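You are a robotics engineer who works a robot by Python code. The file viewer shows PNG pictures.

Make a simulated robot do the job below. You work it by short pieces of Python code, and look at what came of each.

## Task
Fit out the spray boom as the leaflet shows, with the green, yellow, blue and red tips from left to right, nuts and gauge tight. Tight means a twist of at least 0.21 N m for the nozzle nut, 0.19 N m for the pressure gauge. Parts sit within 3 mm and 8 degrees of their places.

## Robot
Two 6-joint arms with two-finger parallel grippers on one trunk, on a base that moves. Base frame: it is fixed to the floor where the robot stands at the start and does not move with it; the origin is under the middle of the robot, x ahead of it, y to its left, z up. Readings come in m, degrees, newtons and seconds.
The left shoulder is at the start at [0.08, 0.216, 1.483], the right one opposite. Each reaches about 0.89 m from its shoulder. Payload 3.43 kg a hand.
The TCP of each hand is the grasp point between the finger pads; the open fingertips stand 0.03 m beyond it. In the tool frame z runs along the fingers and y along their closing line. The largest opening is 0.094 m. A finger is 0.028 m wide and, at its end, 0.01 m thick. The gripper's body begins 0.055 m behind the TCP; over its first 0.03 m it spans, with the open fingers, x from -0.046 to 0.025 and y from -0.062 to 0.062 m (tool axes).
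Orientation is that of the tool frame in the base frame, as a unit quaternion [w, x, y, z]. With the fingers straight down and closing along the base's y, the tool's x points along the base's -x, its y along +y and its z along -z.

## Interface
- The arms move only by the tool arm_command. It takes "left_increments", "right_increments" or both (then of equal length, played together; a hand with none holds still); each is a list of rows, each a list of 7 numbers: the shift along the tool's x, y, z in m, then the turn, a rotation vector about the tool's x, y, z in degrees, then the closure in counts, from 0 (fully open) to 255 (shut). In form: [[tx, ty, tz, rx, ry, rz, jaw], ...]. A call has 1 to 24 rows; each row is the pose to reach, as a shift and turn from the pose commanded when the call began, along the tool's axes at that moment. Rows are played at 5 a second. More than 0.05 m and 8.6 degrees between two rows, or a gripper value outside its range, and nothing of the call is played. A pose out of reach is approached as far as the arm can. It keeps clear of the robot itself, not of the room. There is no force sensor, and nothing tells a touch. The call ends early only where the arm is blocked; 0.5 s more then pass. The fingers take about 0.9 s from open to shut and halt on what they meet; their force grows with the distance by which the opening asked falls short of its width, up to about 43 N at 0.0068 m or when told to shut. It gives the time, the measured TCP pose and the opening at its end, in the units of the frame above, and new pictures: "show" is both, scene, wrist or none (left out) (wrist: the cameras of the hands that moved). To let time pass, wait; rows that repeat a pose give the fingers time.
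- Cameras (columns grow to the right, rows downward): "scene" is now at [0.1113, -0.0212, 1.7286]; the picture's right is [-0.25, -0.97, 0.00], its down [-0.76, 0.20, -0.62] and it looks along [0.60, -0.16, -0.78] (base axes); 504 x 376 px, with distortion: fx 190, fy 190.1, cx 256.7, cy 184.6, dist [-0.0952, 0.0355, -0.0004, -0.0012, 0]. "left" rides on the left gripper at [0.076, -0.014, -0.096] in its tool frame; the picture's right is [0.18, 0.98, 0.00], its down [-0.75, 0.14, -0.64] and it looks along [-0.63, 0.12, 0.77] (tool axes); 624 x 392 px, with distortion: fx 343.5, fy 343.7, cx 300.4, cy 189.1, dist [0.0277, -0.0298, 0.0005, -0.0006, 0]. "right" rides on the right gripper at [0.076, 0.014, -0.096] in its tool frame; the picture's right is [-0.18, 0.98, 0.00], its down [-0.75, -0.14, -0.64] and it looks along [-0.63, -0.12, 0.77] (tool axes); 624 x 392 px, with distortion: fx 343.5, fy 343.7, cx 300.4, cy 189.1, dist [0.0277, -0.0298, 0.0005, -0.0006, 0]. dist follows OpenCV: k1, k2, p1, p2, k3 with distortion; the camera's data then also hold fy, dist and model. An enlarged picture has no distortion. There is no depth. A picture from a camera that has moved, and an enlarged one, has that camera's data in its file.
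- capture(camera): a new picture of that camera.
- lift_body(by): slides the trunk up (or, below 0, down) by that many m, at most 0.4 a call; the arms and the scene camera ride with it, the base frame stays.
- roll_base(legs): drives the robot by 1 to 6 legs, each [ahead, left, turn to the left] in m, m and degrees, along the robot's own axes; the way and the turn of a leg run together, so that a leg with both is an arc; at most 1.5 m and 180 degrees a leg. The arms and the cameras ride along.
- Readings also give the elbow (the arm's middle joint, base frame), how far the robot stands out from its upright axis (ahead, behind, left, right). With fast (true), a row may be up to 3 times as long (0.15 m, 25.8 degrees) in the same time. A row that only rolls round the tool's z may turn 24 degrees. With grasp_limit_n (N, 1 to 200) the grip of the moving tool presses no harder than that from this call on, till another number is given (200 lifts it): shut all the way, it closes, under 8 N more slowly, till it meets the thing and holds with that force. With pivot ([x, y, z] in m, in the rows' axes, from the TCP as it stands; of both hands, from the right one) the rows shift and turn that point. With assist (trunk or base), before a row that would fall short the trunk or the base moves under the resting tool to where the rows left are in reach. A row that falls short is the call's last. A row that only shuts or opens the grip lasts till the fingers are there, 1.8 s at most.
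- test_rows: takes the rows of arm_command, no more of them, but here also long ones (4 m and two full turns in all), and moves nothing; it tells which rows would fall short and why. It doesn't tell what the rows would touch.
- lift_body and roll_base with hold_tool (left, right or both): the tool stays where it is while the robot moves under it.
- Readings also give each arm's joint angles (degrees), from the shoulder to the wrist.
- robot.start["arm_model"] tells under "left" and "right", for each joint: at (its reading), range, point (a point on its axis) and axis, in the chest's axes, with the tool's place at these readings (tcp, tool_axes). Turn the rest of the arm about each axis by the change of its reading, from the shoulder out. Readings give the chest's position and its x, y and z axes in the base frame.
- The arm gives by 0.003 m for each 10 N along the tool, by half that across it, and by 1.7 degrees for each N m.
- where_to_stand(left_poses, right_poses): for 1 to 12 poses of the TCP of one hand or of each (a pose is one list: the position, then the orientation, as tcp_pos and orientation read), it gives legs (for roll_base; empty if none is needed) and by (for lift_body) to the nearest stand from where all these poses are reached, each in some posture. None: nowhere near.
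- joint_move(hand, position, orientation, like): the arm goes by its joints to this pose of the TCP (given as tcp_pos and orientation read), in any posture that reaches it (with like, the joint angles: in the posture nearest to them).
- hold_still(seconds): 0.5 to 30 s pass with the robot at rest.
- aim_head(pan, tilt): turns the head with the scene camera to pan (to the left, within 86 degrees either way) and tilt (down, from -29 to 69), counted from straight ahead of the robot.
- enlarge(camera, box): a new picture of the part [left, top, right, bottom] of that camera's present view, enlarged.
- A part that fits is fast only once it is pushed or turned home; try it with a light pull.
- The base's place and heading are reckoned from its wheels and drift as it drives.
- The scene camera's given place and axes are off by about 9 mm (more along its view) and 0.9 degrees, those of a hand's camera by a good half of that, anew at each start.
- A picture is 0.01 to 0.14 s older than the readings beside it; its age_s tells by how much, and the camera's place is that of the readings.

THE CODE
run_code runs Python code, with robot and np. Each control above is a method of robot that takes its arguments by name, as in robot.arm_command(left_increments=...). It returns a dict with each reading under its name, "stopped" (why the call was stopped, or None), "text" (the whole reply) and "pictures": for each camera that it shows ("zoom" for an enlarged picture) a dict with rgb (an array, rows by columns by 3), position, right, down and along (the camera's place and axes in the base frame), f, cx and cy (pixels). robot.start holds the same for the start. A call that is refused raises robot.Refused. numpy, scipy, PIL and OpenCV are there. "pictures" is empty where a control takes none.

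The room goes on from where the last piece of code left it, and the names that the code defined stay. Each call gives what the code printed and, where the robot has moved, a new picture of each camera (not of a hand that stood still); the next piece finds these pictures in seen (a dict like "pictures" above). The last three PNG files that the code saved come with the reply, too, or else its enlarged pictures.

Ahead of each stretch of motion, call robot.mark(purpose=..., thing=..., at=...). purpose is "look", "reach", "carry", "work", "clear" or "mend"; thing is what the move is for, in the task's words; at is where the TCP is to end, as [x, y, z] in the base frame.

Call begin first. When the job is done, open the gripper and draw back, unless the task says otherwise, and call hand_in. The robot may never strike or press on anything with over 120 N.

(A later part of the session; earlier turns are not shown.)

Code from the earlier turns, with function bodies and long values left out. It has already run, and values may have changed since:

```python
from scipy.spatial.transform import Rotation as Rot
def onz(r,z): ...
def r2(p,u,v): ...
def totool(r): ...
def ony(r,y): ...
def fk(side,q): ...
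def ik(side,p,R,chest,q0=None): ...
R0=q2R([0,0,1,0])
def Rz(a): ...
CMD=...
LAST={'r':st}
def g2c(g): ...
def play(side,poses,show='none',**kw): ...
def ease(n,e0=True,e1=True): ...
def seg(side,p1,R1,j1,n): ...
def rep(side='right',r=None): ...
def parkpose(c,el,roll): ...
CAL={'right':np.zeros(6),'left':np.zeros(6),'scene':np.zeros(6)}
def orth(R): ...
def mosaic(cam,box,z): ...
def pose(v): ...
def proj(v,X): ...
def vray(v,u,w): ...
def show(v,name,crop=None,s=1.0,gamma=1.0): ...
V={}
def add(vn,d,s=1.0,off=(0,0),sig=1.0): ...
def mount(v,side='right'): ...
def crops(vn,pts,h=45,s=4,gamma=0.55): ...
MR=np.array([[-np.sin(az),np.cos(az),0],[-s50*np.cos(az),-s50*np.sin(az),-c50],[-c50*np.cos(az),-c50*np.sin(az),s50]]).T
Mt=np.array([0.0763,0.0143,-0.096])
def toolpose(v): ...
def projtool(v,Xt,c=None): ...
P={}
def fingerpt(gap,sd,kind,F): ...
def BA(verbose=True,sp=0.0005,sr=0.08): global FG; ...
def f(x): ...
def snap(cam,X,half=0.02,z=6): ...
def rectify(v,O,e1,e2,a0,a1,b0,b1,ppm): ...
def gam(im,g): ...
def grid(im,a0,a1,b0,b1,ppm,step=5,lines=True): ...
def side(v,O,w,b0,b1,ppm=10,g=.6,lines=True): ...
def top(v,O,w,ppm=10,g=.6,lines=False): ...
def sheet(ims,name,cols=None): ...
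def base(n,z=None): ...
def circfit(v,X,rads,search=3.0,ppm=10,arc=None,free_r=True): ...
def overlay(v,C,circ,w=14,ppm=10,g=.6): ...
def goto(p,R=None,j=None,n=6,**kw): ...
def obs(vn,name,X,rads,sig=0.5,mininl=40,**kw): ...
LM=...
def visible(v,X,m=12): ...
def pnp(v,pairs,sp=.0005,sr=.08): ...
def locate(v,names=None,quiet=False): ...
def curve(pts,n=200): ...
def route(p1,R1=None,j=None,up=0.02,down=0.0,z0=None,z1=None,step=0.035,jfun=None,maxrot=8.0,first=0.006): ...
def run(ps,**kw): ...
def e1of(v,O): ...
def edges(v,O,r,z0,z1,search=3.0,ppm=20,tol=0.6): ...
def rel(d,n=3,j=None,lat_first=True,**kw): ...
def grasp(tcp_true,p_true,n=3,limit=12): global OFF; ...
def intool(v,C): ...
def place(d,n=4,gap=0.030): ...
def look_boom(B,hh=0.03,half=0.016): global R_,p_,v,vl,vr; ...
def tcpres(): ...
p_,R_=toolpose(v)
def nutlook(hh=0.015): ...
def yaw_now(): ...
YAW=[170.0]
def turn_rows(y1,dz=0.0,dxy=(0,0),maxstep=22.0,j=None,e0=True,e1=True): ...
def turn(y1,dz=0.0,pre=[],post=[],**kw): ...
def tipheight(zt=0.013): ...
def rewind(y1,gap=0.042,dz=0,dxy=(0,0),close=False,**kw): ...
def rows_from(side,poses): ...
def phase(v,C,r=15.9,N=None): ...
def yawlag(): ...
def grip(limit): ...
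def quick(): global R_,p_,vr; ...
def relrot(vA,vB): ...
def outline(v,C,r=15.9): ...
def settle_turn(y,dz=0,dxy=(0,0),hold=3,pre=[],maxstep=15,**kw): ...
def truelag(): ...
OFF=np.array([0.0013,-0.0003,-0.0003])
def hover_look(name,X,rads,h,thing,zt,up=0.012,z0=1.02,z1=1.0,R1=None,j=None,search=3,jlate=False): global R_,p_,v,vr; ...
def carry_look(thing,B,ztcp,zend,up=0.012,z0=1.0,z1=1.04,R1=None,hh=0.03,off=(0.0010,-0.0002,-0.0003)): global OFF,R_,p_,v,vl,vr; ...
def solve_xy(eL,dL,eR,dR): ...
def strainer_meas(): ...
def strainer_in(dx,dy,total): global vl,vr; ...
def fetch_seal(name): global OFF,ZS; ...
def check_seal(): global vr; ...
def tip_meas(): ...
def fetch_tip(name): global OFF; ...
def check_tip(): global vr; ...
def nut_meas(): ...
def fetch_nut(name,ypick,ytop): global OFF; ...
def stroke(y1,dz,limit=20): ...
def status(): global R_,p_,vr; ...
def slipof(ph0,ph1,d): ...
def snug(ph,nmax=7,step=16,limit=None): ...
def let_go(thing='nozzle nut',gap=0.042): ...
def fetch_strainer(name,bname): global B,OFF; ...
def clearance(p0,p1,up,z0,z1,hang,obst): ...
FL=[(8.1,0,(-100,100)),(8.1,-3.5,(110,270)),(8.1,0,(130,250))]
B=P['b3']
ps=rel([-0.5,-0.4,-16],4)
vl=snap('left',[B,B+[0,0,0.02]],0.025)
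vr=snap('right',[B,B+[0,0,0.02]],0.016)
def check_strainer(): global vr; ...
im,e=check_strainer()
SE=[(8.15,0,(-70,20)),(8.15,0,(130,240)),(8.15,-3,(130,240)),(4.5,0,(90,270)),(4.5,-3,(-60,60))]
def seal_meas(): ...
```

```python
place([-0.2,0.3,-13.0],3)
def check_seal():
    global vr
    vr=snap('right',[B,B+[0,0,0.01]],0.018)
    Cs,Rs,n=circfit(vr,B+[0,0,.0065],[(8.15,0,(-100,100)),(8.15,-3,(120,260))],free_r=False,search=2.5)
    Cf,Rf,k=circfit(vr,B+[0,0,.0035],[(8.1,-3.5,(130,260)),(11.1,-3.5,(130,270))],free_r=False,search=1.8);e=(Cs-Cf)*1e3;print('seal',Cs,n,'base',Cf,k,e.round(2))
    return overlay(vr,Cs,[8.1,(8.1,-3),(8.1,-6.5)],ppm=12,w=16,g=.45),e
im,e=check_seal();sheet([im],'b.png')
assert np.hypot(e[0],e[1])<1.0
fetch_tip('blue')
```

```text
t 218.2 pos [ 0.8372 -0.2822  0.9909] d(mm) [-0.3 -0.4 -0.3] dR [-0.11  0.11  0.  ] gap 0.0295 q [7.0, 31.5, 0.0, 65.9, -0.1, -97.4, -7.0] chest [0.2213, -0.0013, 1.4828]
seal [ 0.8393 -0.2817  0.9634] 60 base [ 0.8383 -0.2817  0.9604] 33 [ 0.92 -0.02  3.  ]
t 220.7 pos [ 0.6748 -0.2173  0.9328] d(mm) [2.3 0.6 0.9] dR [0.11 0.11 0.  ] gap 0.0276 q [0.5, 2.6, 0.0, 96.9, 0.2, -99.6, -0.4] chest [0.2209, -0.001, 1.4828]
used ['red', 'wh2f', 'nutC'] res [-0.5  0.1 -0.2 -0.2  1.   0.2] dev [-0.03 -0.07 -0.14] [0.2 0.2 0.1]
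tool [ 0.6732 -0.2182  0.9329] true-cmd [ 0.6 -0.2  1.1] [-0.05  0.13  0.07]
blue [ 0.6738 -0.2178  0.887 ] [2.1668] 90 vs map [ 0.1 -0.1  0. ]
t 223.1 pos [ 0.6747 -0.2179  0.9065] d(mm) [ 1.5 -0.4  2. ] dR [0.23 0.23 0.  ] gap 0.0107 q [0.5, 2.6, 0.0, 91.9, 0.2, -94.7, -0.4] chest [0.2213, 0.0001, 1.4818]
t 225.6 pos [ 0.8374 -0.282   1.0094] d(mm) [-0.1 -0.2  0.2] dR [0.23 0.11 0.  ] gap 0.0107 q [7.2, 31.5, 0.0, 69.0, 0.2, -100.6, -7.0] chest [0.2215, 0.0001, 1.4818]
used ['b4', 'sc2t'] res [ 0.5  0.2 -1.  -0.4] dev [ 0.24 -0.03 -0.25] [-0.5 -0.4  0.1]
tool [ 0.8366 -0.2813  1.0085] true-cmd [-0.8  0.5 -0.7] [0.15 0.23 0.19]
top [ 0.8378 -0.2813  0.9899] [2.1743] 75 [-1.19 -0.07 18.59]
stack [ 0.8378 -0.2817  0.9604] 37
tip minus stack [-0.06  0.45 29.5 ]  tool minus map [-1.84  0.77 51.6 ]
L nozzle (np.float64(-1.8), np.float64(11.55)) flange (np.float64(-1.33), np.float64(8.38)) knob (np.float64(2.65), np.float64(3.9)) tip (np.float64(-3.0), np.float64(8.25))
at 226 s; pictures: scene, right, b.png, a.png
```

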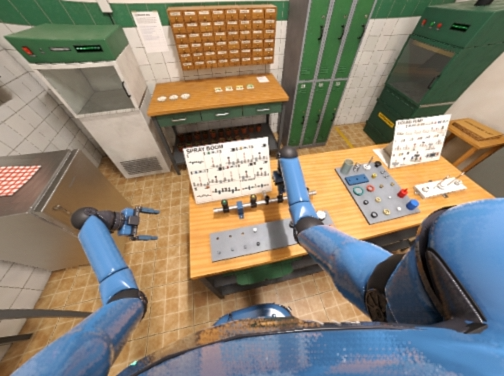

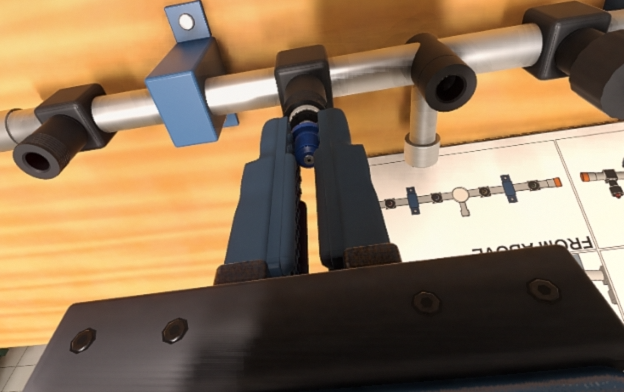

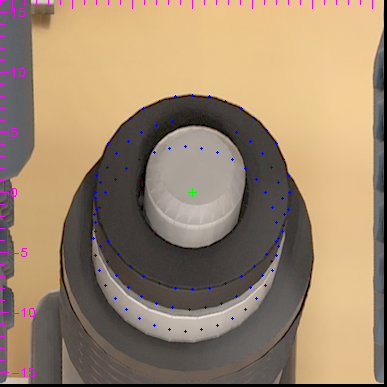

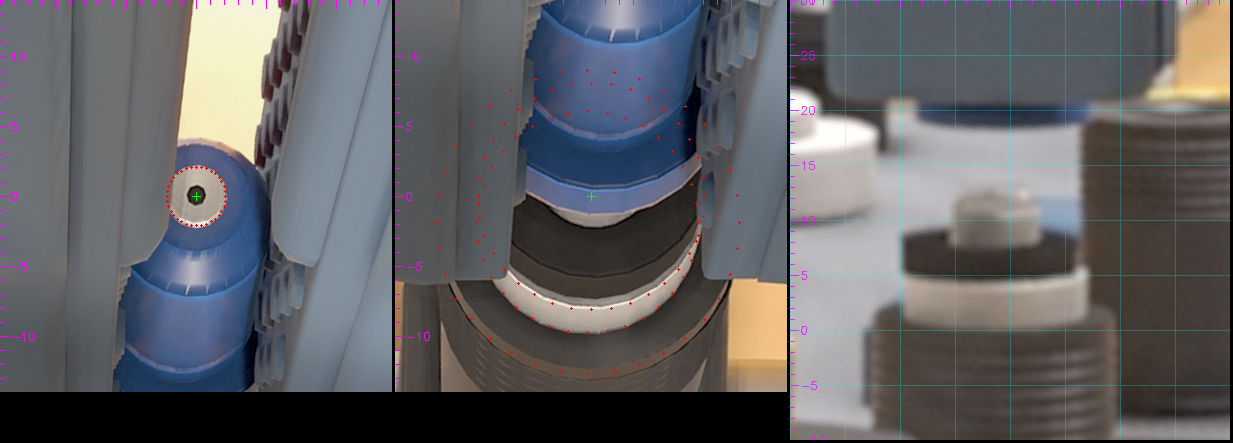

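```python
place([0.5,-0.45,-11.2],3,gap=0.030)
im,e=check_tip();sheet([im],'b.png')
assert np.hypot(e[0],e[1])<1.2
fetch_nut('nutC',80,160)
```

```text
t 227.1 pos [ 0.8381 -0.2823  0.9981] d(mm) [ 0.1 -0.1  0.1] dR [ 0.23 -0.   -0.  ] gap 0.0296 q [7.2, 31.5, 0.0, 67.1, 0.2, -98.6, -7.1] chest [0.2215, 0.0001, 1.4818]
tip [ 0.84   -0.2825  0.9794] 90 stack [ 0.8394 -0.2823  0.9604] 48 [ 0.55 -0.18 19.  ]
t 230.1 pos [ 0.6973 -0.304   0.9366] d(mm) [ 0.6  0.2 -0.1] dR [ 0.07 -0.09  0.02] gap 0.0458 q [12.8, 7.7, 0.0, 91.3, 0.2, -99.0, -92.8] chest [0.2215, -0.0, 1.4818]
tool [ 0.6963 -0.3045  0.9367] true-cmd [-0.4 -0.4  0. ] [ 0.23 -0.01  0.03]
nutC [ 0.6978 -0.3043  0.8934] [ 6.2999 15.8167] 106 vs map [ 0.1 -0.1  0. ]
t 232.5 pos [ 0.6978 -0.3042  0.9062] d(mm) [-0.3 -0.3 -0.1] dR [0.09 0.07 0.02] gap 0.0313 q [12.7, 8.1, 0.0, 85.6, 0.2, -93.7, -92.6] chest [0.2213, 0.0001, 1.4818]
t 235.4 pos [ 0.8397 -0.281   1.02  ] d(mm) [ 2.2  0.9 -0.7] dR [ 0.11 -0.02 -0.15] gap 0.0312 q [7.1, 31.9, 0.0, 70.6, 0.2, -102.5, -166.9] chest [0.2218, -0.0, 1.4818]
used ['nutD'] res [0.2 0.3] dev [-0.1   0.07  0.04] [ 0.4  1.8 -0.2]
tool [ 0.837  -0.2813  1.0226] true-cmd [-0.5  0.6  1.9] [ 0.24 -0.   -0.08]
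nut [ 0.8379 -0.2816  1.0096] [ 6.2827 15.7953] 109 [ 1.04  0.09 13.  ]
nozzle [ 0.837  -0.2815  0.9569] 51
nut bottom minus nozzle [ 0.92 -0.1  30.65]  tool minus map [-1.53  0.8  65.65]
L nozzle (np.float64(-1.63), np.float64(11.58)) tip (np.float64(-1.1), np.float64(5.5)) nut (np.float64(-1.1), np.float64(15.2))
at 235 s; pictures: scene, right, b.png, a.png
```

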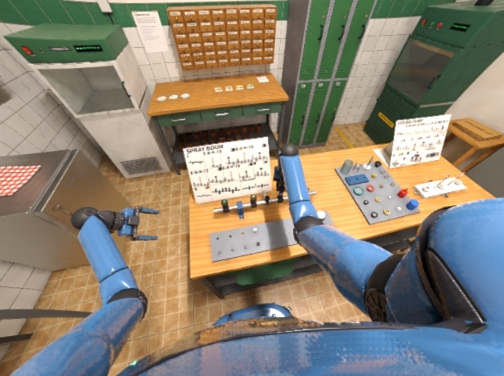

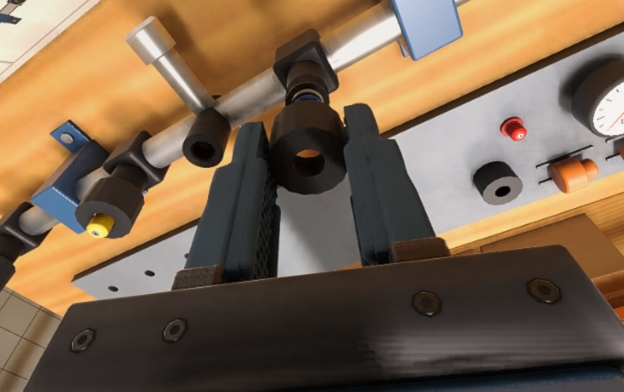

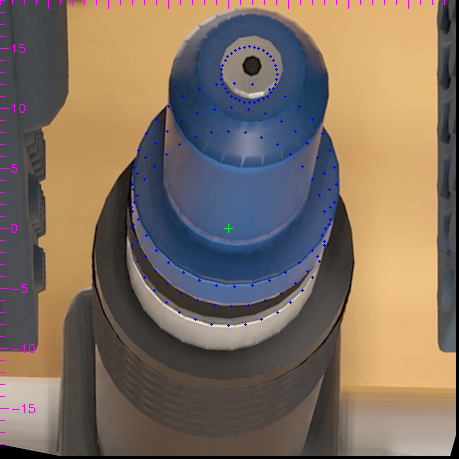

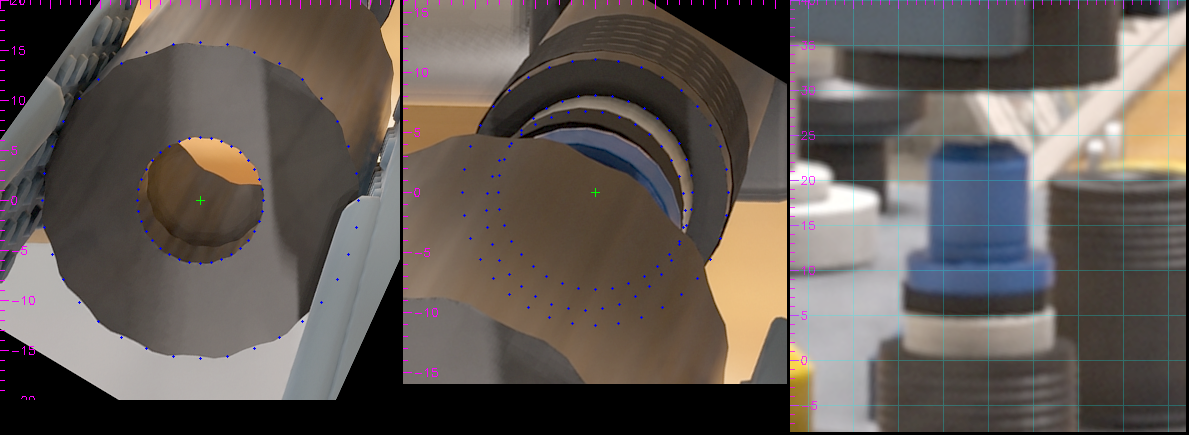

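```python
ps=rel([0.0,-0.5,-35.0],7);run(ps+[ps[-1]])
ZN=0.0135
look_boom(B,0.015,0.024);Cn,Rn=tipheight(ZN)
sheet([overlay(vr,Cn,list(Rn),w=20),side(vl,B,22,-18,26,9)],'a.png')
```

```text
t 237.1 pos [ 0.8375 -0.2822  0.9873] d(mm) [0.  0.2 1.6] dR [ 0.11 -0.02 -0.28] gap 0.0313 q [7.2, 31.4, 0.0, 65.3, 0.2, -96.6, -166.9] chest [0.2212, 0.0004, 1.4819]
used ['red', 'nutD'] res [ 0.1 -1.5 -0.   1.9] dev [-0.01  0.08 -0.  ] [ 0.2 -0.1 -1. ]
tool [ 0.8373 -0.2825  0.9874] true-cmd [-0.2 -0.2  1.7] [ 0.21 -0.03 -0.22]
nut [ 0.838  -0.2828  0.9739] [ 6.31 15.86] 85 in tool [ 0.72  0.05 13.5 ] | tip dot [ 0.8373 -0.2828  0.9797] 90 tip over nut top 6.52 sideways 0.33
at 237 s; pictures: scene, right, a.png
```

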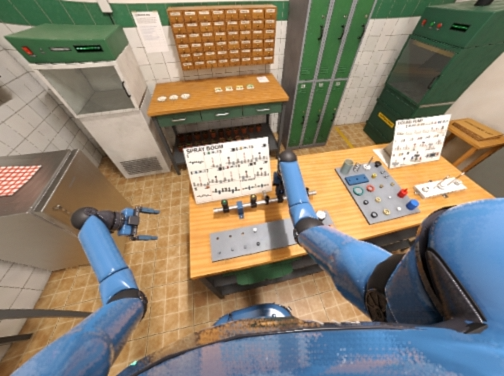

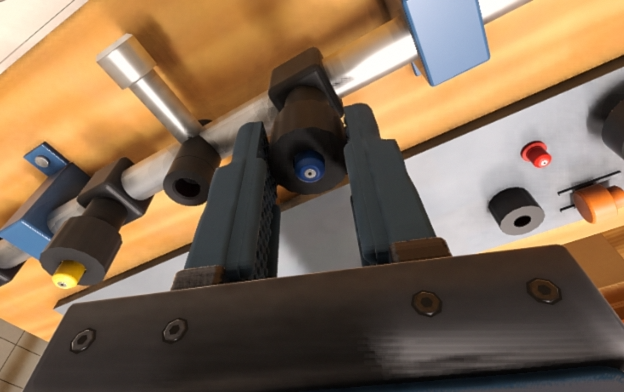

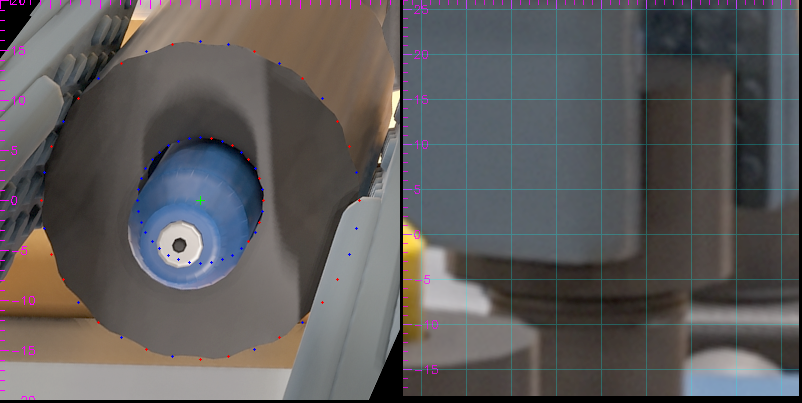

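```python
robot.mark(purpose='work',thing='nozzle nut',at=[float(B[0]),float(B[1]),0.983])
def status():
    global vr,p_,R_,TH
    vr=snap('right',[B,B+[0,0,0.015]],0.024,z=4);p_,R_=toolpose(vr)
    Cn,Rn,n=circfit(vr,p_+R_@[0,0,ZN],[6.3,15.85]);o,_=pose(vr)
    Ct,_,k=circfit(vr,B+[0,0,.0228],[2.1],search=3)
    d=(Ct-o)/(Ct-o)[2];h=d[:2]/np.linalg.norm(d[:2]);Q=Ct+d*((Cn-Ct)[:2]@h)/np.linalg.norm(d[:2]);TH=(Q[2]-Cn[2])*1e3
    ph=phase(vr,Cn,N=[16])[16];print('   yaw',YAW[0],'tip proud %.2f'%TH,'in tool',intool(vr,Cn),'phase',ph,'lag',[float(x) for x in yawlag()],(n,k))
    sheet([overlay(vr,Cn,[6.3,15.9],w=20,ppm=6)],'a.png');return ph[1]
def rundown(ya,yb):
    stroke(yb,-1.4);ph=status()
    assert TH>7.2
    for k in range(2):
        h0=TH
        rewind(ya,close=True,dz=0.0,grasp_limit_n=20)
        stroke(yb,-1.35);ph2=status();print('   slip',slipof(ph,ph2,yb-ya));ph=ph2
        assert TH>h0+0.4
    return ph
ph=rundown(160,-175)
```

```text
t 240.7 pos [ 0.8372 -0.2829  0.9855] d(mm) [-0.3 -0.5  1.2] dR [ 0.11  0.12 -0.07] gap 0.0312 q [7.2, 31.6, 0.0, 64.6, 0.1, -96.4, 167.9] chest [0.2209, 0.0004, 1.4818]
   yaw -175 tip proud 8.05 in tool [ 0.68  0.05 13.5 ] phase (0.144, 9.7) lag [-0.07, -0.09] (np.int64(84), np.int64(90))
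t 246.8 pos [ 0.8378 -0.2825  0.9846] d(mm) [ 0.3 -0.1  0.3] dR [ 0.25  0.07 -0.04] gap 0.0302 q [7.2, 31.6, 0.0, 64.4, 0.1, -96.2, -166.9] chest [0.2215, -0.0001, 1.4818]
t 250.6 pos [ 0.8385 -0.2828  0.9837] d(mm) [ 1.  -0.4  0.7] dR [ 0.33  0.24 -0.19] gap 0.0302 q [7.2, 31.6, 0.0, 64.2, 0.3, -96.0, 168.1] chest [0.2218, -0.0001, 1.4818]
   yaw -175 tip proud 9.56 in tool [-0.89 -0.14 13.5 ] phase (0.146, 11.4) lag [-0.19, -0.31] (np.int64(85), np.int64(90))
   slip -0.8
t 256.1 pos [ 0.8393 -0.2831  0.9843] d(mm) [ 1.8 -0.7  1.3] dR [0.   0.   0.19] gap 0.0311 q [7.1, 31.7, 0.0, 64.1, 0.0, -95.9, -167.2] chest [0.2215, -0.0, 1.4818]
t 259.7 pos [ 0.8394 -0.2831  0.9822] d(mm) [ 1.9 -0.7  0.6] dR [ 0.    0.   -0.07] gap 0.0311 q [7.1, 31.5, 0.0, 64.3, 0.0, -95.8, 168.1] chest [0.2222, -0.0003, 1.4823]
   yaw -175 tip proud 10.52 in tool [-0.96 -0.04 13.5 ] phase (0.14, 13.6) lag [-0.07, -0.1] (np.int64(80), np.int64(89))
   slip -0.3
at 260 s; pictures: scene, right, a.png
```

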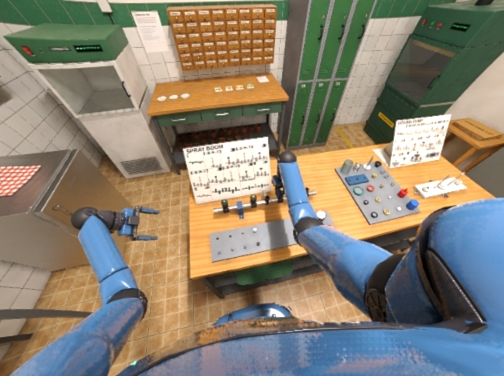

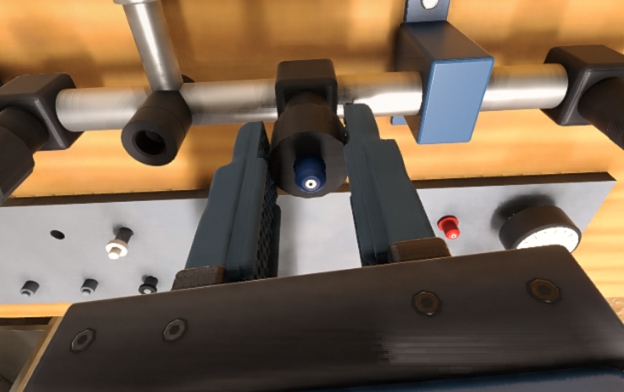

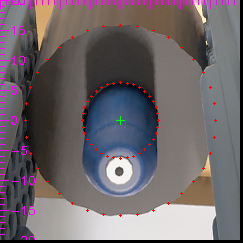

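```python
def tighten(ph,ya,turn=168):
    rewind(ya,close=True,dz=0.2,grasp_limit_n=24)
    ps=turn_rows(ya-turn,-0.6,maxstep=20,j=255);run(ps+[ps[-1]]);YAW[0]=ya-turn
    ph2=status();print('   slip',slipof(ph,ph2,-turn))
    return snug(ph2)
ph,out=tighten(ph,160);print(out)
vl=snap('left',[B,B+[0,0,0.015]],0.025);sheet([side(vl,B,22,-22,26,9)],'b.png')
```

```text
t 265.2 pos [ 0.8391 -0.2831  0.9826] d(mm) [ 1.6 -0.7  0.8] dR [-0.02 -0.11  0.08] gap 0.0312 q [7.1, 31.7, 0.0, 64.0, -0.1, -95.8, -167.1] chest [0.2211, 0.0, 1.4827]
t 267.8 pos [ 0.839  -0.2831  0.9819] d(mm) [ 1.5 -0.7  0.7] dR [0.  0.  0.2] gap 0.0309 q [7.1, 31.6, 0.0, 64.0, -0.1, -95.6, 0.8] chest [0.2212, 0.0, 1.4827]
   yaw -8 tip proud 10.12 in tool [-0.95 -0.13 13.5 ] phase (0.148, 10.1) lag [0.2, 0.02] (np.int64(69), np.int64(90))
   slip 7.0
t 269.0 pos [ 0.8393 -0.2832  0.9817] d(mm) [ 1.8 -0.8  0.5] dR [-0.09  0.14  0.1 ] gap 0.031 q [7.1, 31.7, 0.0, 63.8, -0.1, -95.6, 16.9] chest [0.221, -0.0001, 1.4827]
   yaw -24 tip proud 10.17 in tool [-0.83  0.01 13.5 ] phase (0.16, 8.2) lag [0.1, 0.03] (np.int64(63), np.int64(90))
   nut moved -1.9
[-1.8999999999999986]
at 269 s; pictures: scene, right, a.png, b.png
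```

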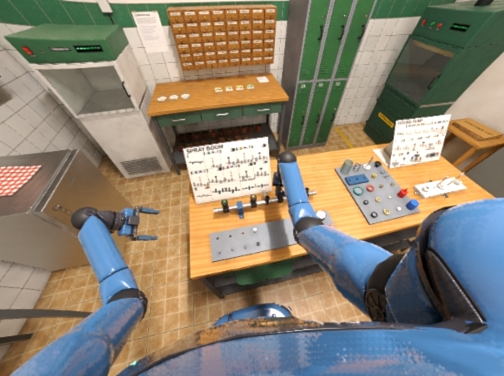

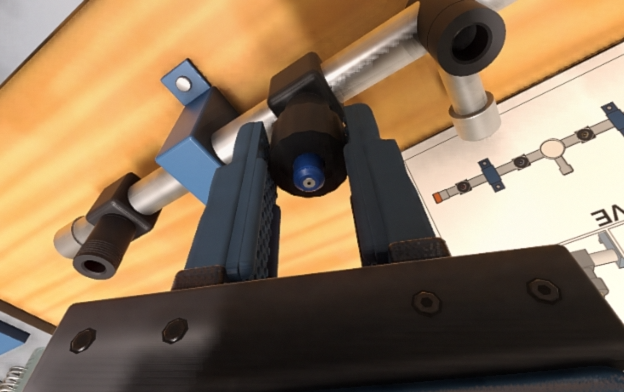

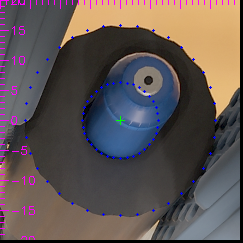

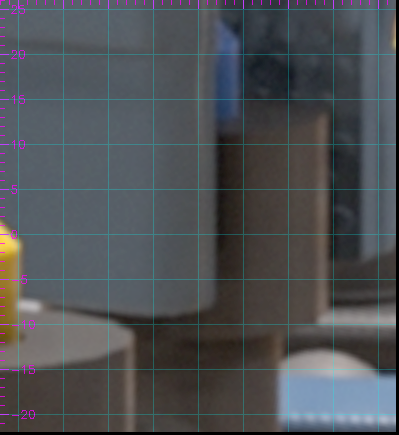

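```python
def snug2(ph,nmax=5,step=16):
    flat=False
    for k in range(nmax):
        y=YAW[0]-step;p0,R,_=CMD['right']
        r=run([(p0,Rz(y+step/2)@R0,255),(p0,Rz(y)@R0,255),(p0,Rz(y)@R0,255)]);YAW[0]=y
        ph2=status();mv=(ph2-ph+19)%22.5-19;ph=ph2;g=r['right_finger_gap'];print('   nut moved',round(mv,1),'gap',g)
        if flat and g>0.0306 and mv>-step*0.6: break
        flat=flat or g<0.0304
    return ph
ph=snug2(ph,4)
```

```text
t 270.1 pos [ 0.8385 -0.283   0.9824] d(mm) [ 1.  -0.6  1.2] dR [0.04 0.11 0.12] gap 0.0298 q [7.2, 31.8, 0.0, 63.6, 0.0, -95.5, 32.8] chest [0.2209, -0.0002, 1.4827]
   yaw -40 tip proud 10.49 in tool [-0.57  0.15 13.5 ] phase (0.158, 6.7) lag [0.12, 0.18] (np.int64(61), np.int64(90))
   nut moved -1.5 gap 0.0298
t 270.9 pos [ 0.8368 -0.2818  0.9815] d(mm) [-0.7  0.6  0.3] dR [0.05 0.1  0.72] gap 0.0306 q [7.1, 31.7, 0.0, 63.8, 0.1, -95.6, 48.3] chest [0.2207, 0.0003, 1.4827]
   yaw -56 tip proud 10.53 in tool [-1.59 -0.08 13.5 ] phase (0.167, 18.6) lag [0.72, 0.77] (np.int64(66), np.int64(90))
   nut moved -10.6 gap 0.0306
t 271.8 pos [ 0.8378 -0.2823  0.9816] d(mm) [0.3 0.1 0.4] dR [0.07 0.09 0.39] gap 0.0314 q [7.2, 31.7, 0.0, 63.7, 0.1, -95.5, 64.5] chest [0.221, -0.0001, 1.4827]
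   yaw -72 tip proud 10.58 in tool [-0.95 -0.29 13.5 ] phase (0.159, 15.4) lag [0.39, 0.43] (np.int64(45), np.int64(90))
   nut moved -3.2 gap 0.0314
at 272 s; pictures: scene, right, a.png
```

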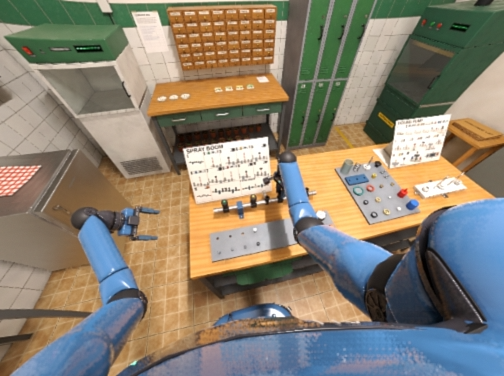

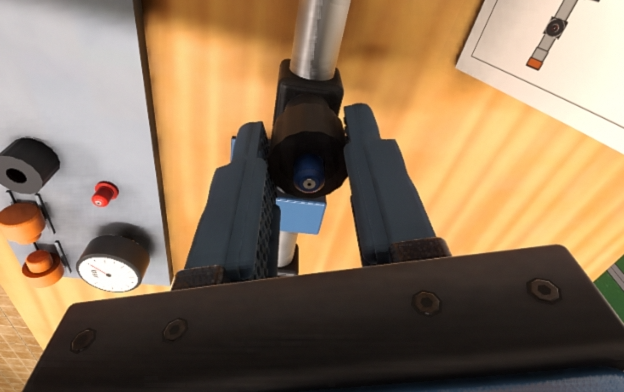

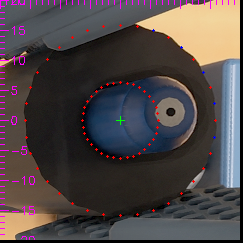

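```python
let_go()
V['R9']=mosaic('right',[0,100,220,330],3)
def fetch_strainer(name,bname):
    global OFF,B
    OFF=np.array([0.0008,0.0,0.0003])
    zt=P[name][2]+0.0318
    C,R,n=hover_look(name,P[name],[8.1],0.021,'white strainer',zt,up=0.032,z0=1.05,z1=1.0,R1=R0,j=g2c(0.03),jlate=True);YAW[0]=0
    C,R,n=circfit(vr,P[name],FL,search=2,free_r=False);print(C,n,(C-P[name])*1e3)
    assert n>40 and np.linalg.norm(C-P[name])<0.0015
    r=grasp([C[0],C[1],zt],p_,limit=12)
    assert 0.005<r['right_finger_gap']<0.009
    B=P[bname];LM.pop(bname)
    carry_look('white strainer',B,B[2]+0.073,B[2]+0.035,up=0.022,z0=1.03,z1=1.06,hh=0.04,off=(0.0006,0,0.0003))
    return strainer_meas()
OB={'n2':(P['b2']+[0,0,.023],.016),'n3':(P['b3']+[0,0,.023],.016),'g':(P['g'],.012)}
clearance(P['wh2f']+[0,0,.031],P['b4']+[0,0,.072],.022,1.03,1.06,.062,OB)
clearance(P['b3']+[0,0,.025],P['wh2f']+[0,0,.053],.032,1.05,1.0,.03,OB)
d=fetch_strainer('wh2f','b4')
```

```text
t 273.0 pos [ 0.8374 -0.2821  0.9814] d(mm) [-0.1  0.3  0.2] dR [ 0.    0.   -0.18] gap 0.0425 q [7.2, 31.6, 0.0, 63.9, 0.1, -95.6, 65.1] chest [0.2213, -0.0002, 1.4827]
n2 min dist 0.112 gap None
n3 min dist 0.056 gap None
g min dist 0.084 gap None
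n2 min dist 0.088 gap None
n3 min dist 0.0 gap 0.004
g min dist 0.044 gap None
t 276.0 pos [ 0.7115 -0.12    0.9442] d(mm) [ 0.6 -1.   0.9] dR [-0.    0.23  0.  ] gap 0.0305 q [-13.2, 10.5, 0.0, 89.1, 0.0, -99.8, 13.2] chest [0.2214, -0.0001, 1.4827]
tool [ 0.7109 -0.1195  0.9447] true-cmd [-0.1 -0.5  1.4] [-0.14  0.27  0.05]
wh2f [ 0.7102 -0.1194  0.8908] [8.0184] 51 vs map [-1.6 -0.4  0. ]
[ 0.7118 -0.1197  0.8908] 54 [ 0.1066 -0.687   0.    ]
t 278.6 pos [ 0.7131 -0.12    0.9214] d(mm) [ 1.2 -0.8  0.1] dR [-0.34 -0.11 -0.11] gap 0.0156 q [-13.2, 10.5, 0.0, 85.0, -0.2, -95.5, 13.4] chest [0.2212, -0.0001, 1.4827]
Traceback (most recent call last):
  File "code89", line 18, in <module>
    d=fetch_strainer('wh2f','b4')
  File "code89", line 11, in fetch_strainer
    assert 0.005<r['right_finger_gap']<0.009
           ^^^^^^^^^^^^^^^^^^^^^^^^^^^^^^^^^
AssertionError
at 279 s; pictures: scene, right, 1194_zoom.png, 1195_zoom.png, 1197_zoom.png
```

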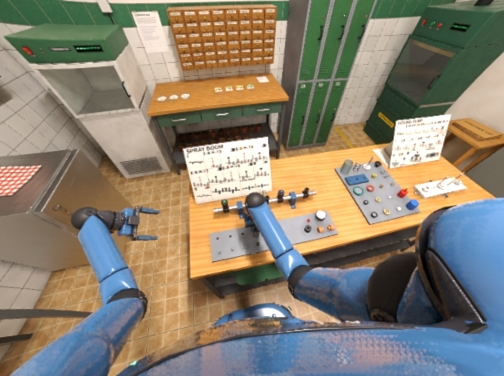

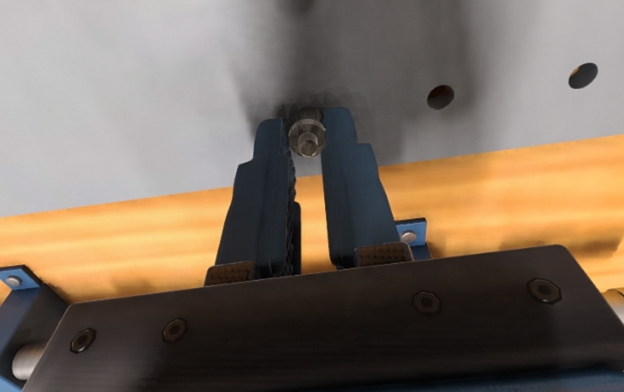

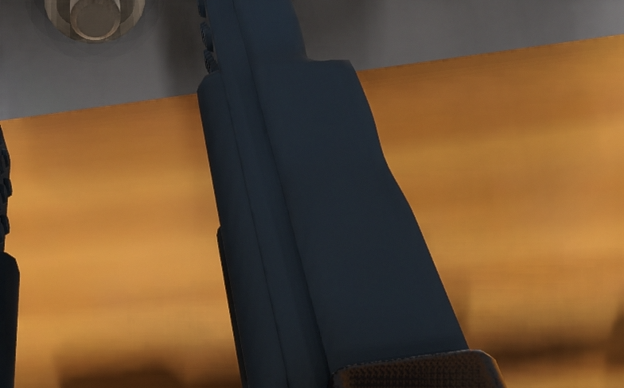

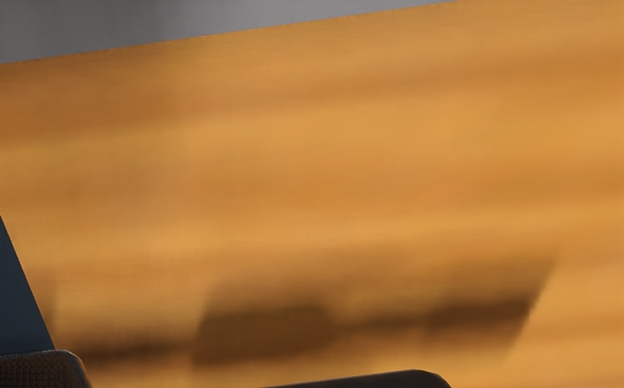

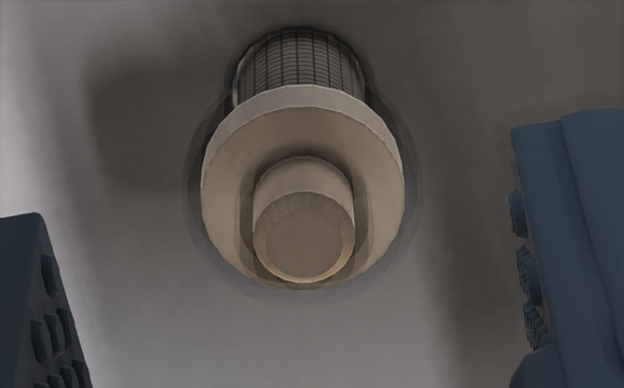

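```python
p0,R,_=CMD['right']
robot.mark(purpose='mend',thing='white strainer',at=[0.7118,-0.1195,0.923])
p1=p0+[-0.0002,0.0002,0.0016]
r=run([(p0,R,g2c(0.022)),(p1,R,g2c(0.022)),(p1,R,g2c(0.022)),(p1,R,255)],grasp_limit_n=12)
assert 0.005<r['right_finger_gap']<0.009
B=P['b4'];LM.pop('b4')
carry_look('white strainer',B,B[2]+0.073,B[2]+0.035,up=0.022,z0=1.03,z1=1.06,hh=0.04,off=(0.0006,0,0.0003))
d=strainer_meas()
```

```text
t 281.4 pos [ 0.7123 -0.1195  0.9238] d(mm) [ 0.6 -0.5  0.9] dR [-0.34  0.   -0.11] gap 0.0071 q [-13.3, 10.6, 0.0, 85.3, -0.2, -95.9, 13.4] chest [0.221, -0.0001, 1.4827]
t 284.6 pos [ 0.835  -0.423   1.0314] d(mm) [ 0.6 -0.8  1.8] dR [-0.23  0.   -0.11] gap 0.0071 q [21.2, 38.1, 0.0, 61.3, -0.1, -99.4, -21.0] chest [0.2214, -0.0002, 1.4827]
tool [ 0.8352 -0.4229  1.0302] true-cmd [ 0.8 -0.7  0.6] [-0.14  0.04 -0.02]
L nozzle (np.float64(-1.85), np.float64(10.75)) strainer (np.float64(-1.48), np.float64(5.18)) (np.float64(-1.55), np.float64(5.2)) | R nozzle [ 0.8349 -0.4229  0.9569] [11.1635  6.4107] 82 strainer (np.float64(1.15), np.float64(5.2))
strainer minus bore [-0.334  -0.3887]  tool minus bore [ 0.29  0.03 73.3 ]
at 285 s; pictures: scene, right, a.png
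```

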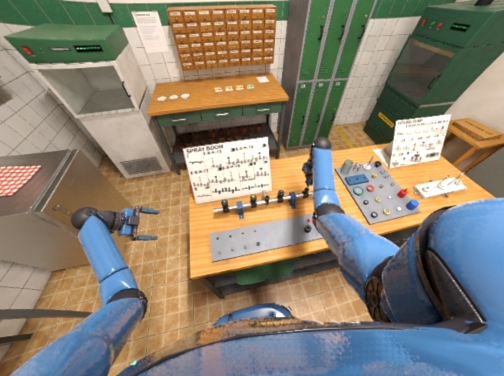

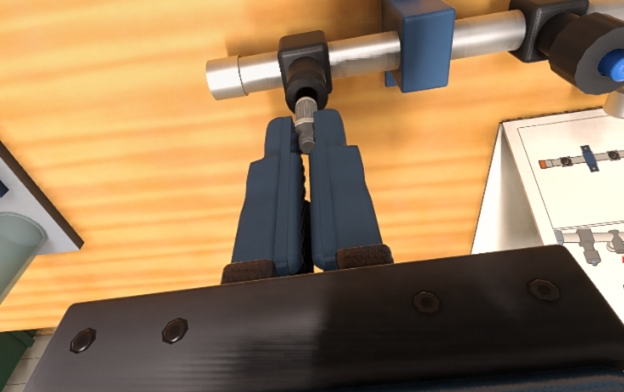

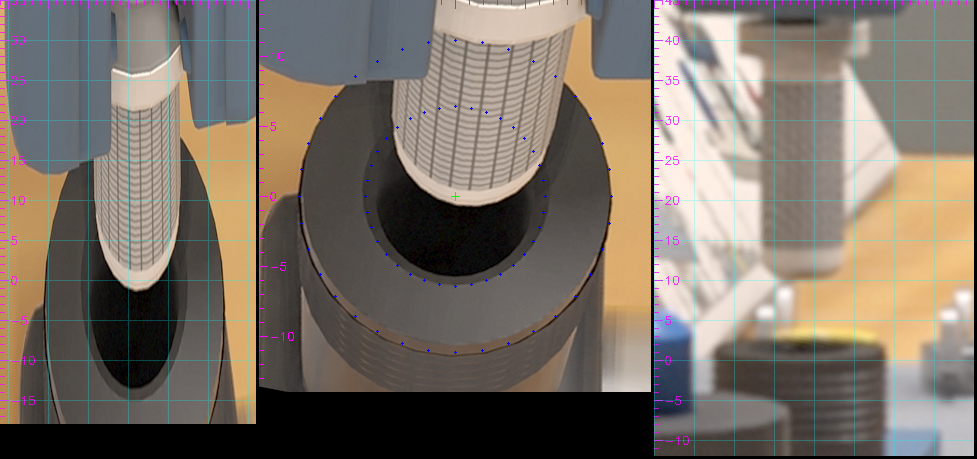

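```python
ps=rel([0.1,0.35,-17],4);run(ps+[ps[-1]])
vl=snap('left',[B,B+[0,0,0.02]],0.025);vr=snap('right',[B,B+[0,0,0.02]],0.016)
nL=edges(vl,B,11,-3.5,-0.5);sL=edges(vl,B,5.2,7,11);sL2=edges(vl,B,5.2,13,17);print(nL,sL,sL2)
ims=[top(vr,B,14,12),side(vl,B,20,-12,30,8)]
e=sL2[0]-nL[0]
if abs(e)<0.8 and abs(sL2[0]-sL[0])<0.35 and LAST['r']['right_tcp_pos'][2]-CMD['right'][0][2]<0.0028:
    place([0.6*e,0,-21.3],4)
    im,e=check_strainer();ims.append(im)
sheet(ims,'a.png')
```

```text
t 285.8 pos [ 0.8363 -0.4221  1.0129] d(mm) [ 1.8 -0.3  0.3] dR [-0.34  0.   -0.11] gap 0.0071 q [21.1, 38.1, 0.0, 58.3, -0.2, -96.3, -21.0] chest [0.2213, -0.0002, 1.4827]
(np.float64(-1.85), np.float64(10.75)) (np.float64(-1.95), np.float64(5.15)) (np.float64(-1.93), np.float64(5.18))
t 287.6 pos [ 0.8357 -0.4221  0.991 ] d(mm) [ 1.2 -0.3 -0.3] dR [-0.34  0.   -0.11] gap 0.0298 q [21.1, 38.2, 0.0, 54.2, -0.2, -92.4, -21.0] chest [0.2212, -0.0001, 1.4827]
flange [ 0.835  -0.4209  0.9604] 56 nozzle [ 0.8345 -0.4211  0.9569] 26 diff [0.5 0.2 3.5] tool [ 0.8352 -0.4207  0.9921]
at 288 s; pictures: scene, right, a.png
```

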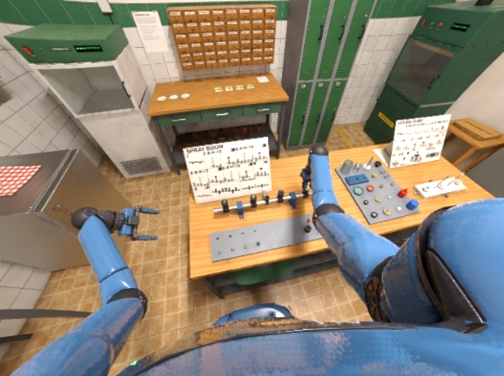

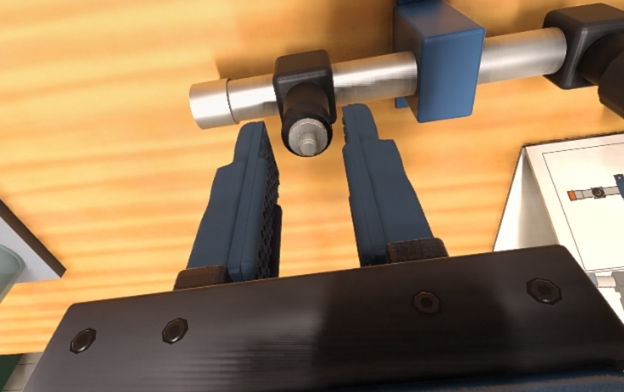

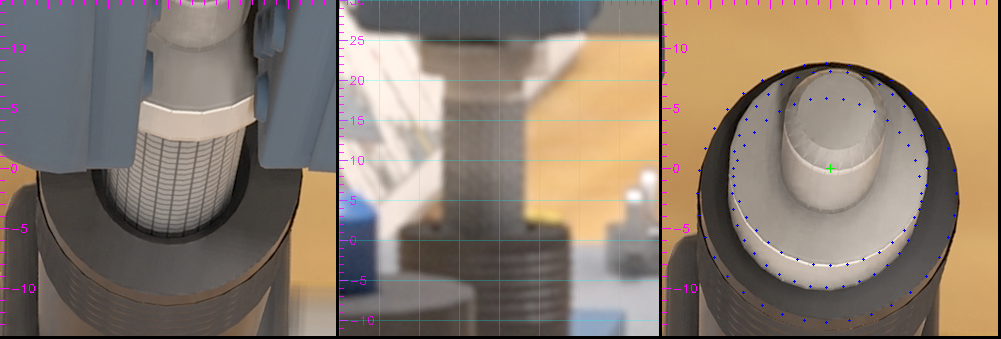

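```python
_locate0=locate
def locate(v,names=None,quiet=False):
    p,R=_locate0(v,names,quiet)
    if not np.any(v['dev']):   # no landmark in view: blend the three estimates of the height
        z=(p[2]+LAST['r']['right_tcp_pos'][2]+CMD['right'][0][2]+0.0003)/3
        v['dev']=np.r_[0,0,0,v['R'].T@[0,0,z-p[2]]];p,R=toolpose(v);print('blended z',p[2].round(4))
    return p,R
d=fetch_seal('s4f')
```

```text
t 290.8 pos [ 0.6437 -0.1182  0.9294] d(mm) [ 0.6 -0.9  1. ] dR [-0.34  0.   -0.11] gap 0.0298 q [-16.2, 0.1, 0.0, 99.0, -0.2, -99.2, 16.4] chest [0.2212, -0.0002, 1.4827]
tool [ 0.6438 -0.1166  0.9294] true-cmd [0.7 0.7 1. ] [-0.17 -0.03 -0.15]
blended z 0.9292
s4f [ 0.6441 -0.1172  0.8839] [8.198  4.5649] 155 vs map [0.3 0.1 0. ]
t 293.2 pos [ 0.6452 -0.1166  0.9092] d(mm) [ 1.8  1.3 -0.2] dR [0.11 0.11 0.  ] gap 0.0156 q [-15.9, 0.0, 0.0, 95.6, 0.2, -95.6, 16.0] chest [0.2212, 0.0, 1.4827]
t 296.7 pos [ 0.8348 -0.4228  1.0033] d(mm) [ 0.6 -0.6 -0.9] dR [0.23 0.11 0.  ] gap 0.0156 q [21.4, 38.3, 0.0, 56.2, 0.1, -94.6, -21.2] chest [0.2213, -0.0002, 1.4827]
tool [ 0.8356 -0.4239  1.0049] true-cmd [ 1.4 -1.7  0.7] [ 0.19  0.15 -0.06]
blended z 1.0042
seal [ 0.8364 -0.4241  0.978 ] 77 [-0.86 -0.34 26.2 ]
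flange [ 0.8357 -0.4225  0.9604] 41
seal minus knob [ 0.77 -1.6  17.63]  tool minus map [ 0.6  -1.68 47.33]
at 297 s; pictures: scene, right, a.png
```

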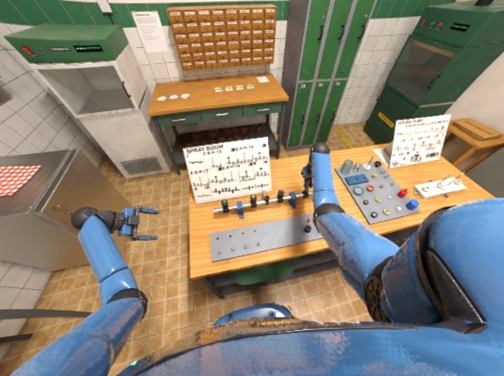

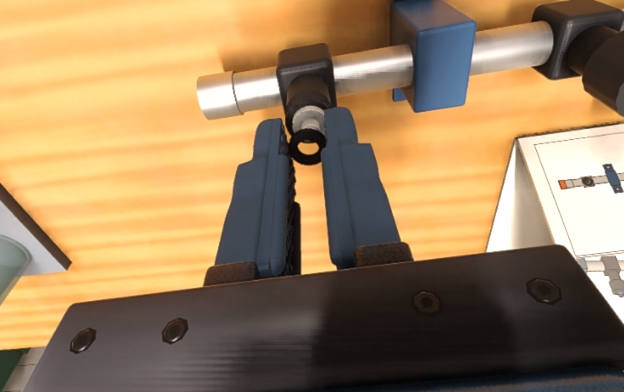

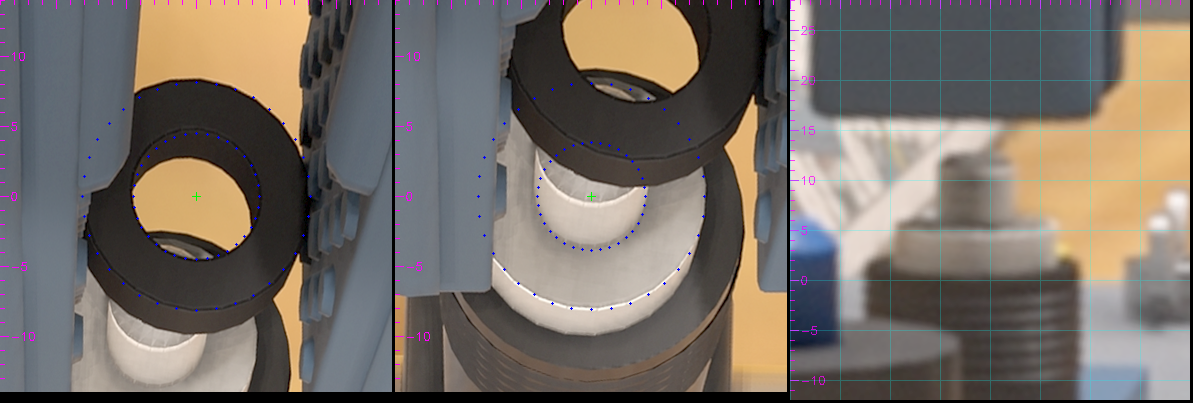

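```python
ps=rel([-0.4,1.2,-5.0],2);run(ps+[ps[-1]])
look_boom(B,0.02);d=seal_meas()
```

```text
t 297.7 pos [ 0.8366 -0.4221  1.    ] d(mm) [ 2.8 -1.1  0.8] dR [0.23 0.11 0.  ] gap 0.0156 q [21.1, 38.0, 0.0, 55.9, 0.1, -94.0, -21.0] chest [0.2213, -0.0003, 1.4827]
tool [ 0.8336 -0.4204  0.9986] true-cmd [-0.3  0.6 -0.6] [ 0.12  0.13 -0.08]
blended z 0.9994
seal [ 0.8343 -0.4207  0.9732] 92 [-0.83 -0.31 26.2 ]
flange [ 0.834  -0.4216  0.9604] 39
seal minus knob [ 0.33  0.93 12.78]  tool minus map [-1.48  1.77 42.48]
at 298 s; pictures: scene, right, a.png
```

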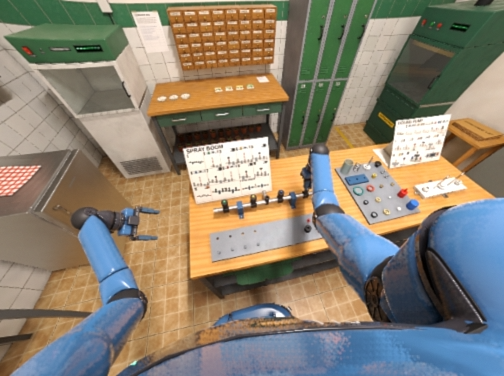

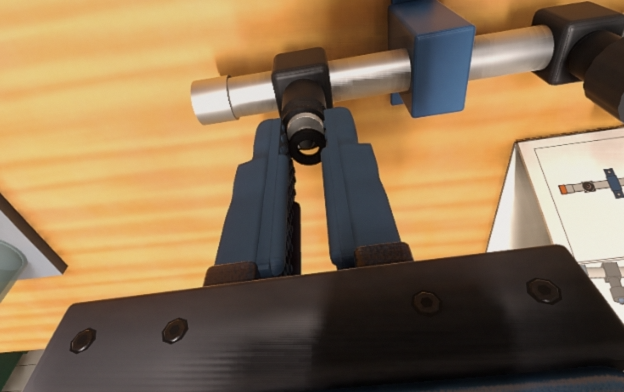

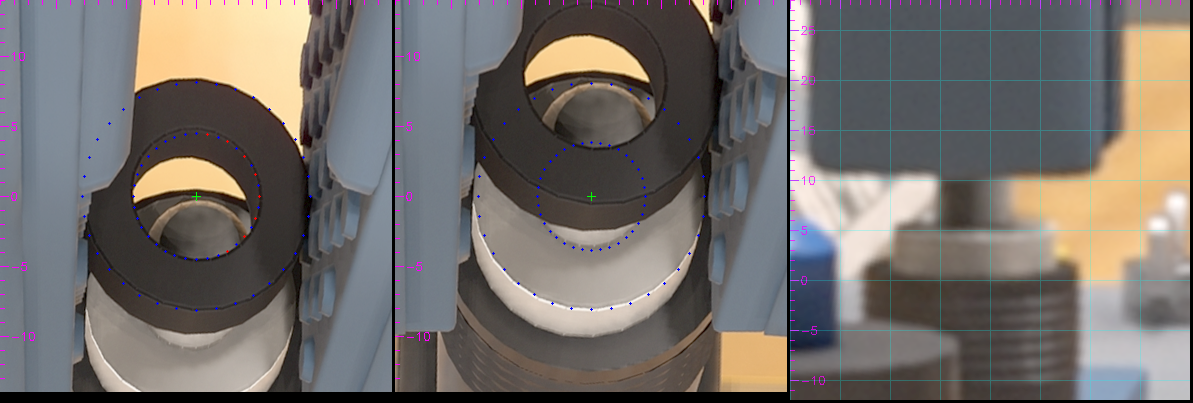

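```python
place([-0.1,-0.45,-8.2],3)
im,e=check_seal();sheet([im],'b.png')
```

```text
t 299.2 pos [ 0.8342 -0.4214  0.9906] d(mm) [ 0.5  0.  -0.4] dR [-0.11 -0.11 -0.11] gap 0.0296 q [21.2, 37.8, 0.0, 54.8, 0.1, -92.5, -21.0] chest [0.2211, -0.0002, 1.4827]
seal [ 0.8355 -0.4221  0.9634] 56 base [ 0.8355 -0.4223  0.9604] 43 [-0.02  0.19  3.  ]
at 299 s; pictures: scene, right, b.png
```

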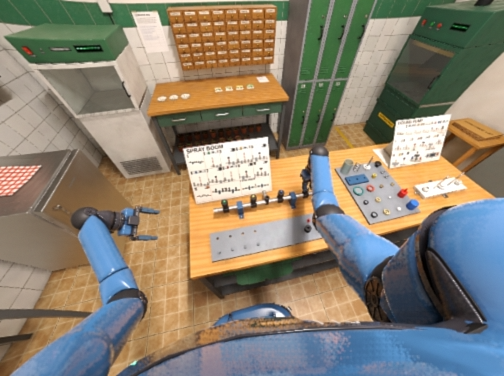

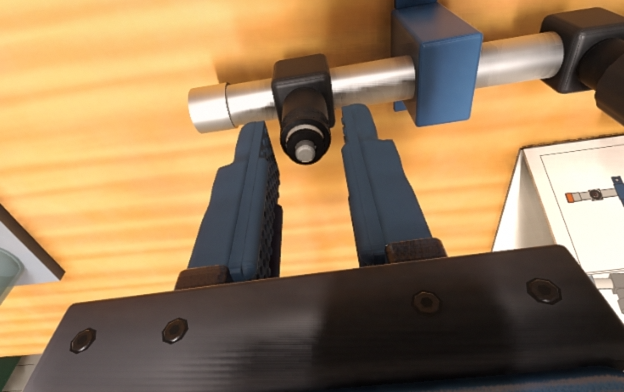

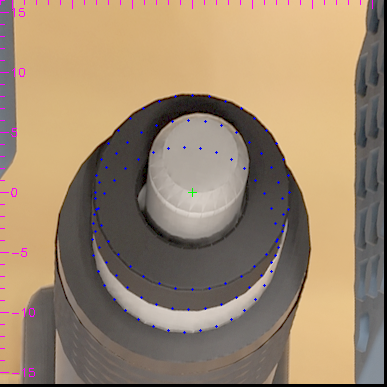

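```python
def toolray(v,u,w):
    c=CAL['right'];R=MR@Rot.from_rotvec(c[:3]).as_matrix();o=Mt+MR@c[3:]
    return o,R@np.array([(u-v['cx'])/v['f'],(w-v['cy'])/v['f'],1])
for n_,(u,w) in dict(Lstep=(96,541),Lneck=(148,520),Rstep=(1179,364),Rneck=(1118,359),Rmid=(1262,458),Lmid=(32,655),Rtop=(1325,513)).items():
    o,d=toolray(V['R0'],u,w);X=o+d*(0.0135-o[0])/d[0];print(n_,'thickness',round((abs(X[1])-0.0469)*1e3,1),'height over tip',round((0.03-X[2])*1e3,1))
print(P['red'],P['gauge'],P['nutD'])
```

```text
Lstep thickness 14.8 height over tip 29.1
Lneck thickness 9.1 height over tip 26.3
Rstep thickness 14.7 height over tip 29.0
Rneck thickness 9.7 height over tip 26.1
Rmid thickness 14.5 height over tip 46.7
Lmid thickness 14.2 height over tip 48.5
Rtop thickness 15.4 height over tip 55.4
[ 0.7009 -0.3925  0.8869] [ 0.703  -0.4542  0.9046] [ 0.6567 -0.3682  0.8935]
at 299 s; pictures: none, as the robot has not moved
```

```python
LM['gauge']=[22.5]
LM.pop('gauge')
fetch_tip('red')
```

```text
t 301.3 pos [ 0.7029 -0.3924  0.9303] d(mm) [ 3.2  0.4 -1.5] dR [ 0.11  0.11 -0.11] gap 0.0265 q [23.9, 13.1, 0.0, 83.4, 0.0, -96.6, -23.8] chest [0.2212, -0.0001, 1.4827]
tool [ 0.7006 -0.3933  0.9326] true-cmd [ 0.9 -0.5  0.8] [ 0.09  0.16 -0.08]
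blended z 0.9317
red [ 0.7008 -0.3932  0.8869] [2.1721] 90 vs map [-0.1 -0.7  0. ]
t 303.9 pos [ 0.7014 -0.3936  0.9059] d(mm) [ 1.6 -0.9  0.3] dR [ 0.11  0.11 -0.11] gap 0.0108 q [23.9, 13.1, 0.0, 78.6, 0.0, -91.9, -23.8] chest [0.2212, -0.0002, 1.4827]
t 306.2 pos [ 0.8347 -0.4227  1.0085] d(mm) [ 0.7 -0.8 -0.7] dR [ 0.11  0.11 -0.11] gap 0.0108 q [21.2, 38.1, 0.0, 57.4, 0.0, -95.7, -21.1] chest [0.221, -0.0002, 1.4827]
tool [ 0.8341 -0.4211  1.0087] true-cmd [ 0.   0.8 -0.4] [0.11 0.25 0.01]
blended z 1.0089
top [ 0.8343 -0.4211  0.9903] [2.1639] 79 [-0.28  0.01 18.6 ]
stack [ 0.834  -0.4211  0.9604] 55
tip minus stack [ 0.25  0.07 29.93]  tool minus map [-0.95  1.07 52.03]
L nozzle (np.float64(-1.93), np.float64(10.78)) flange (np.float64(-2.68), np.float64(8.58)) knob (np.float64(-2.2), np.float64(3.25)) tip (np.float64(-1.58), np.float64(7.93))
at 306 s; pictures: scene, right, a.png
```

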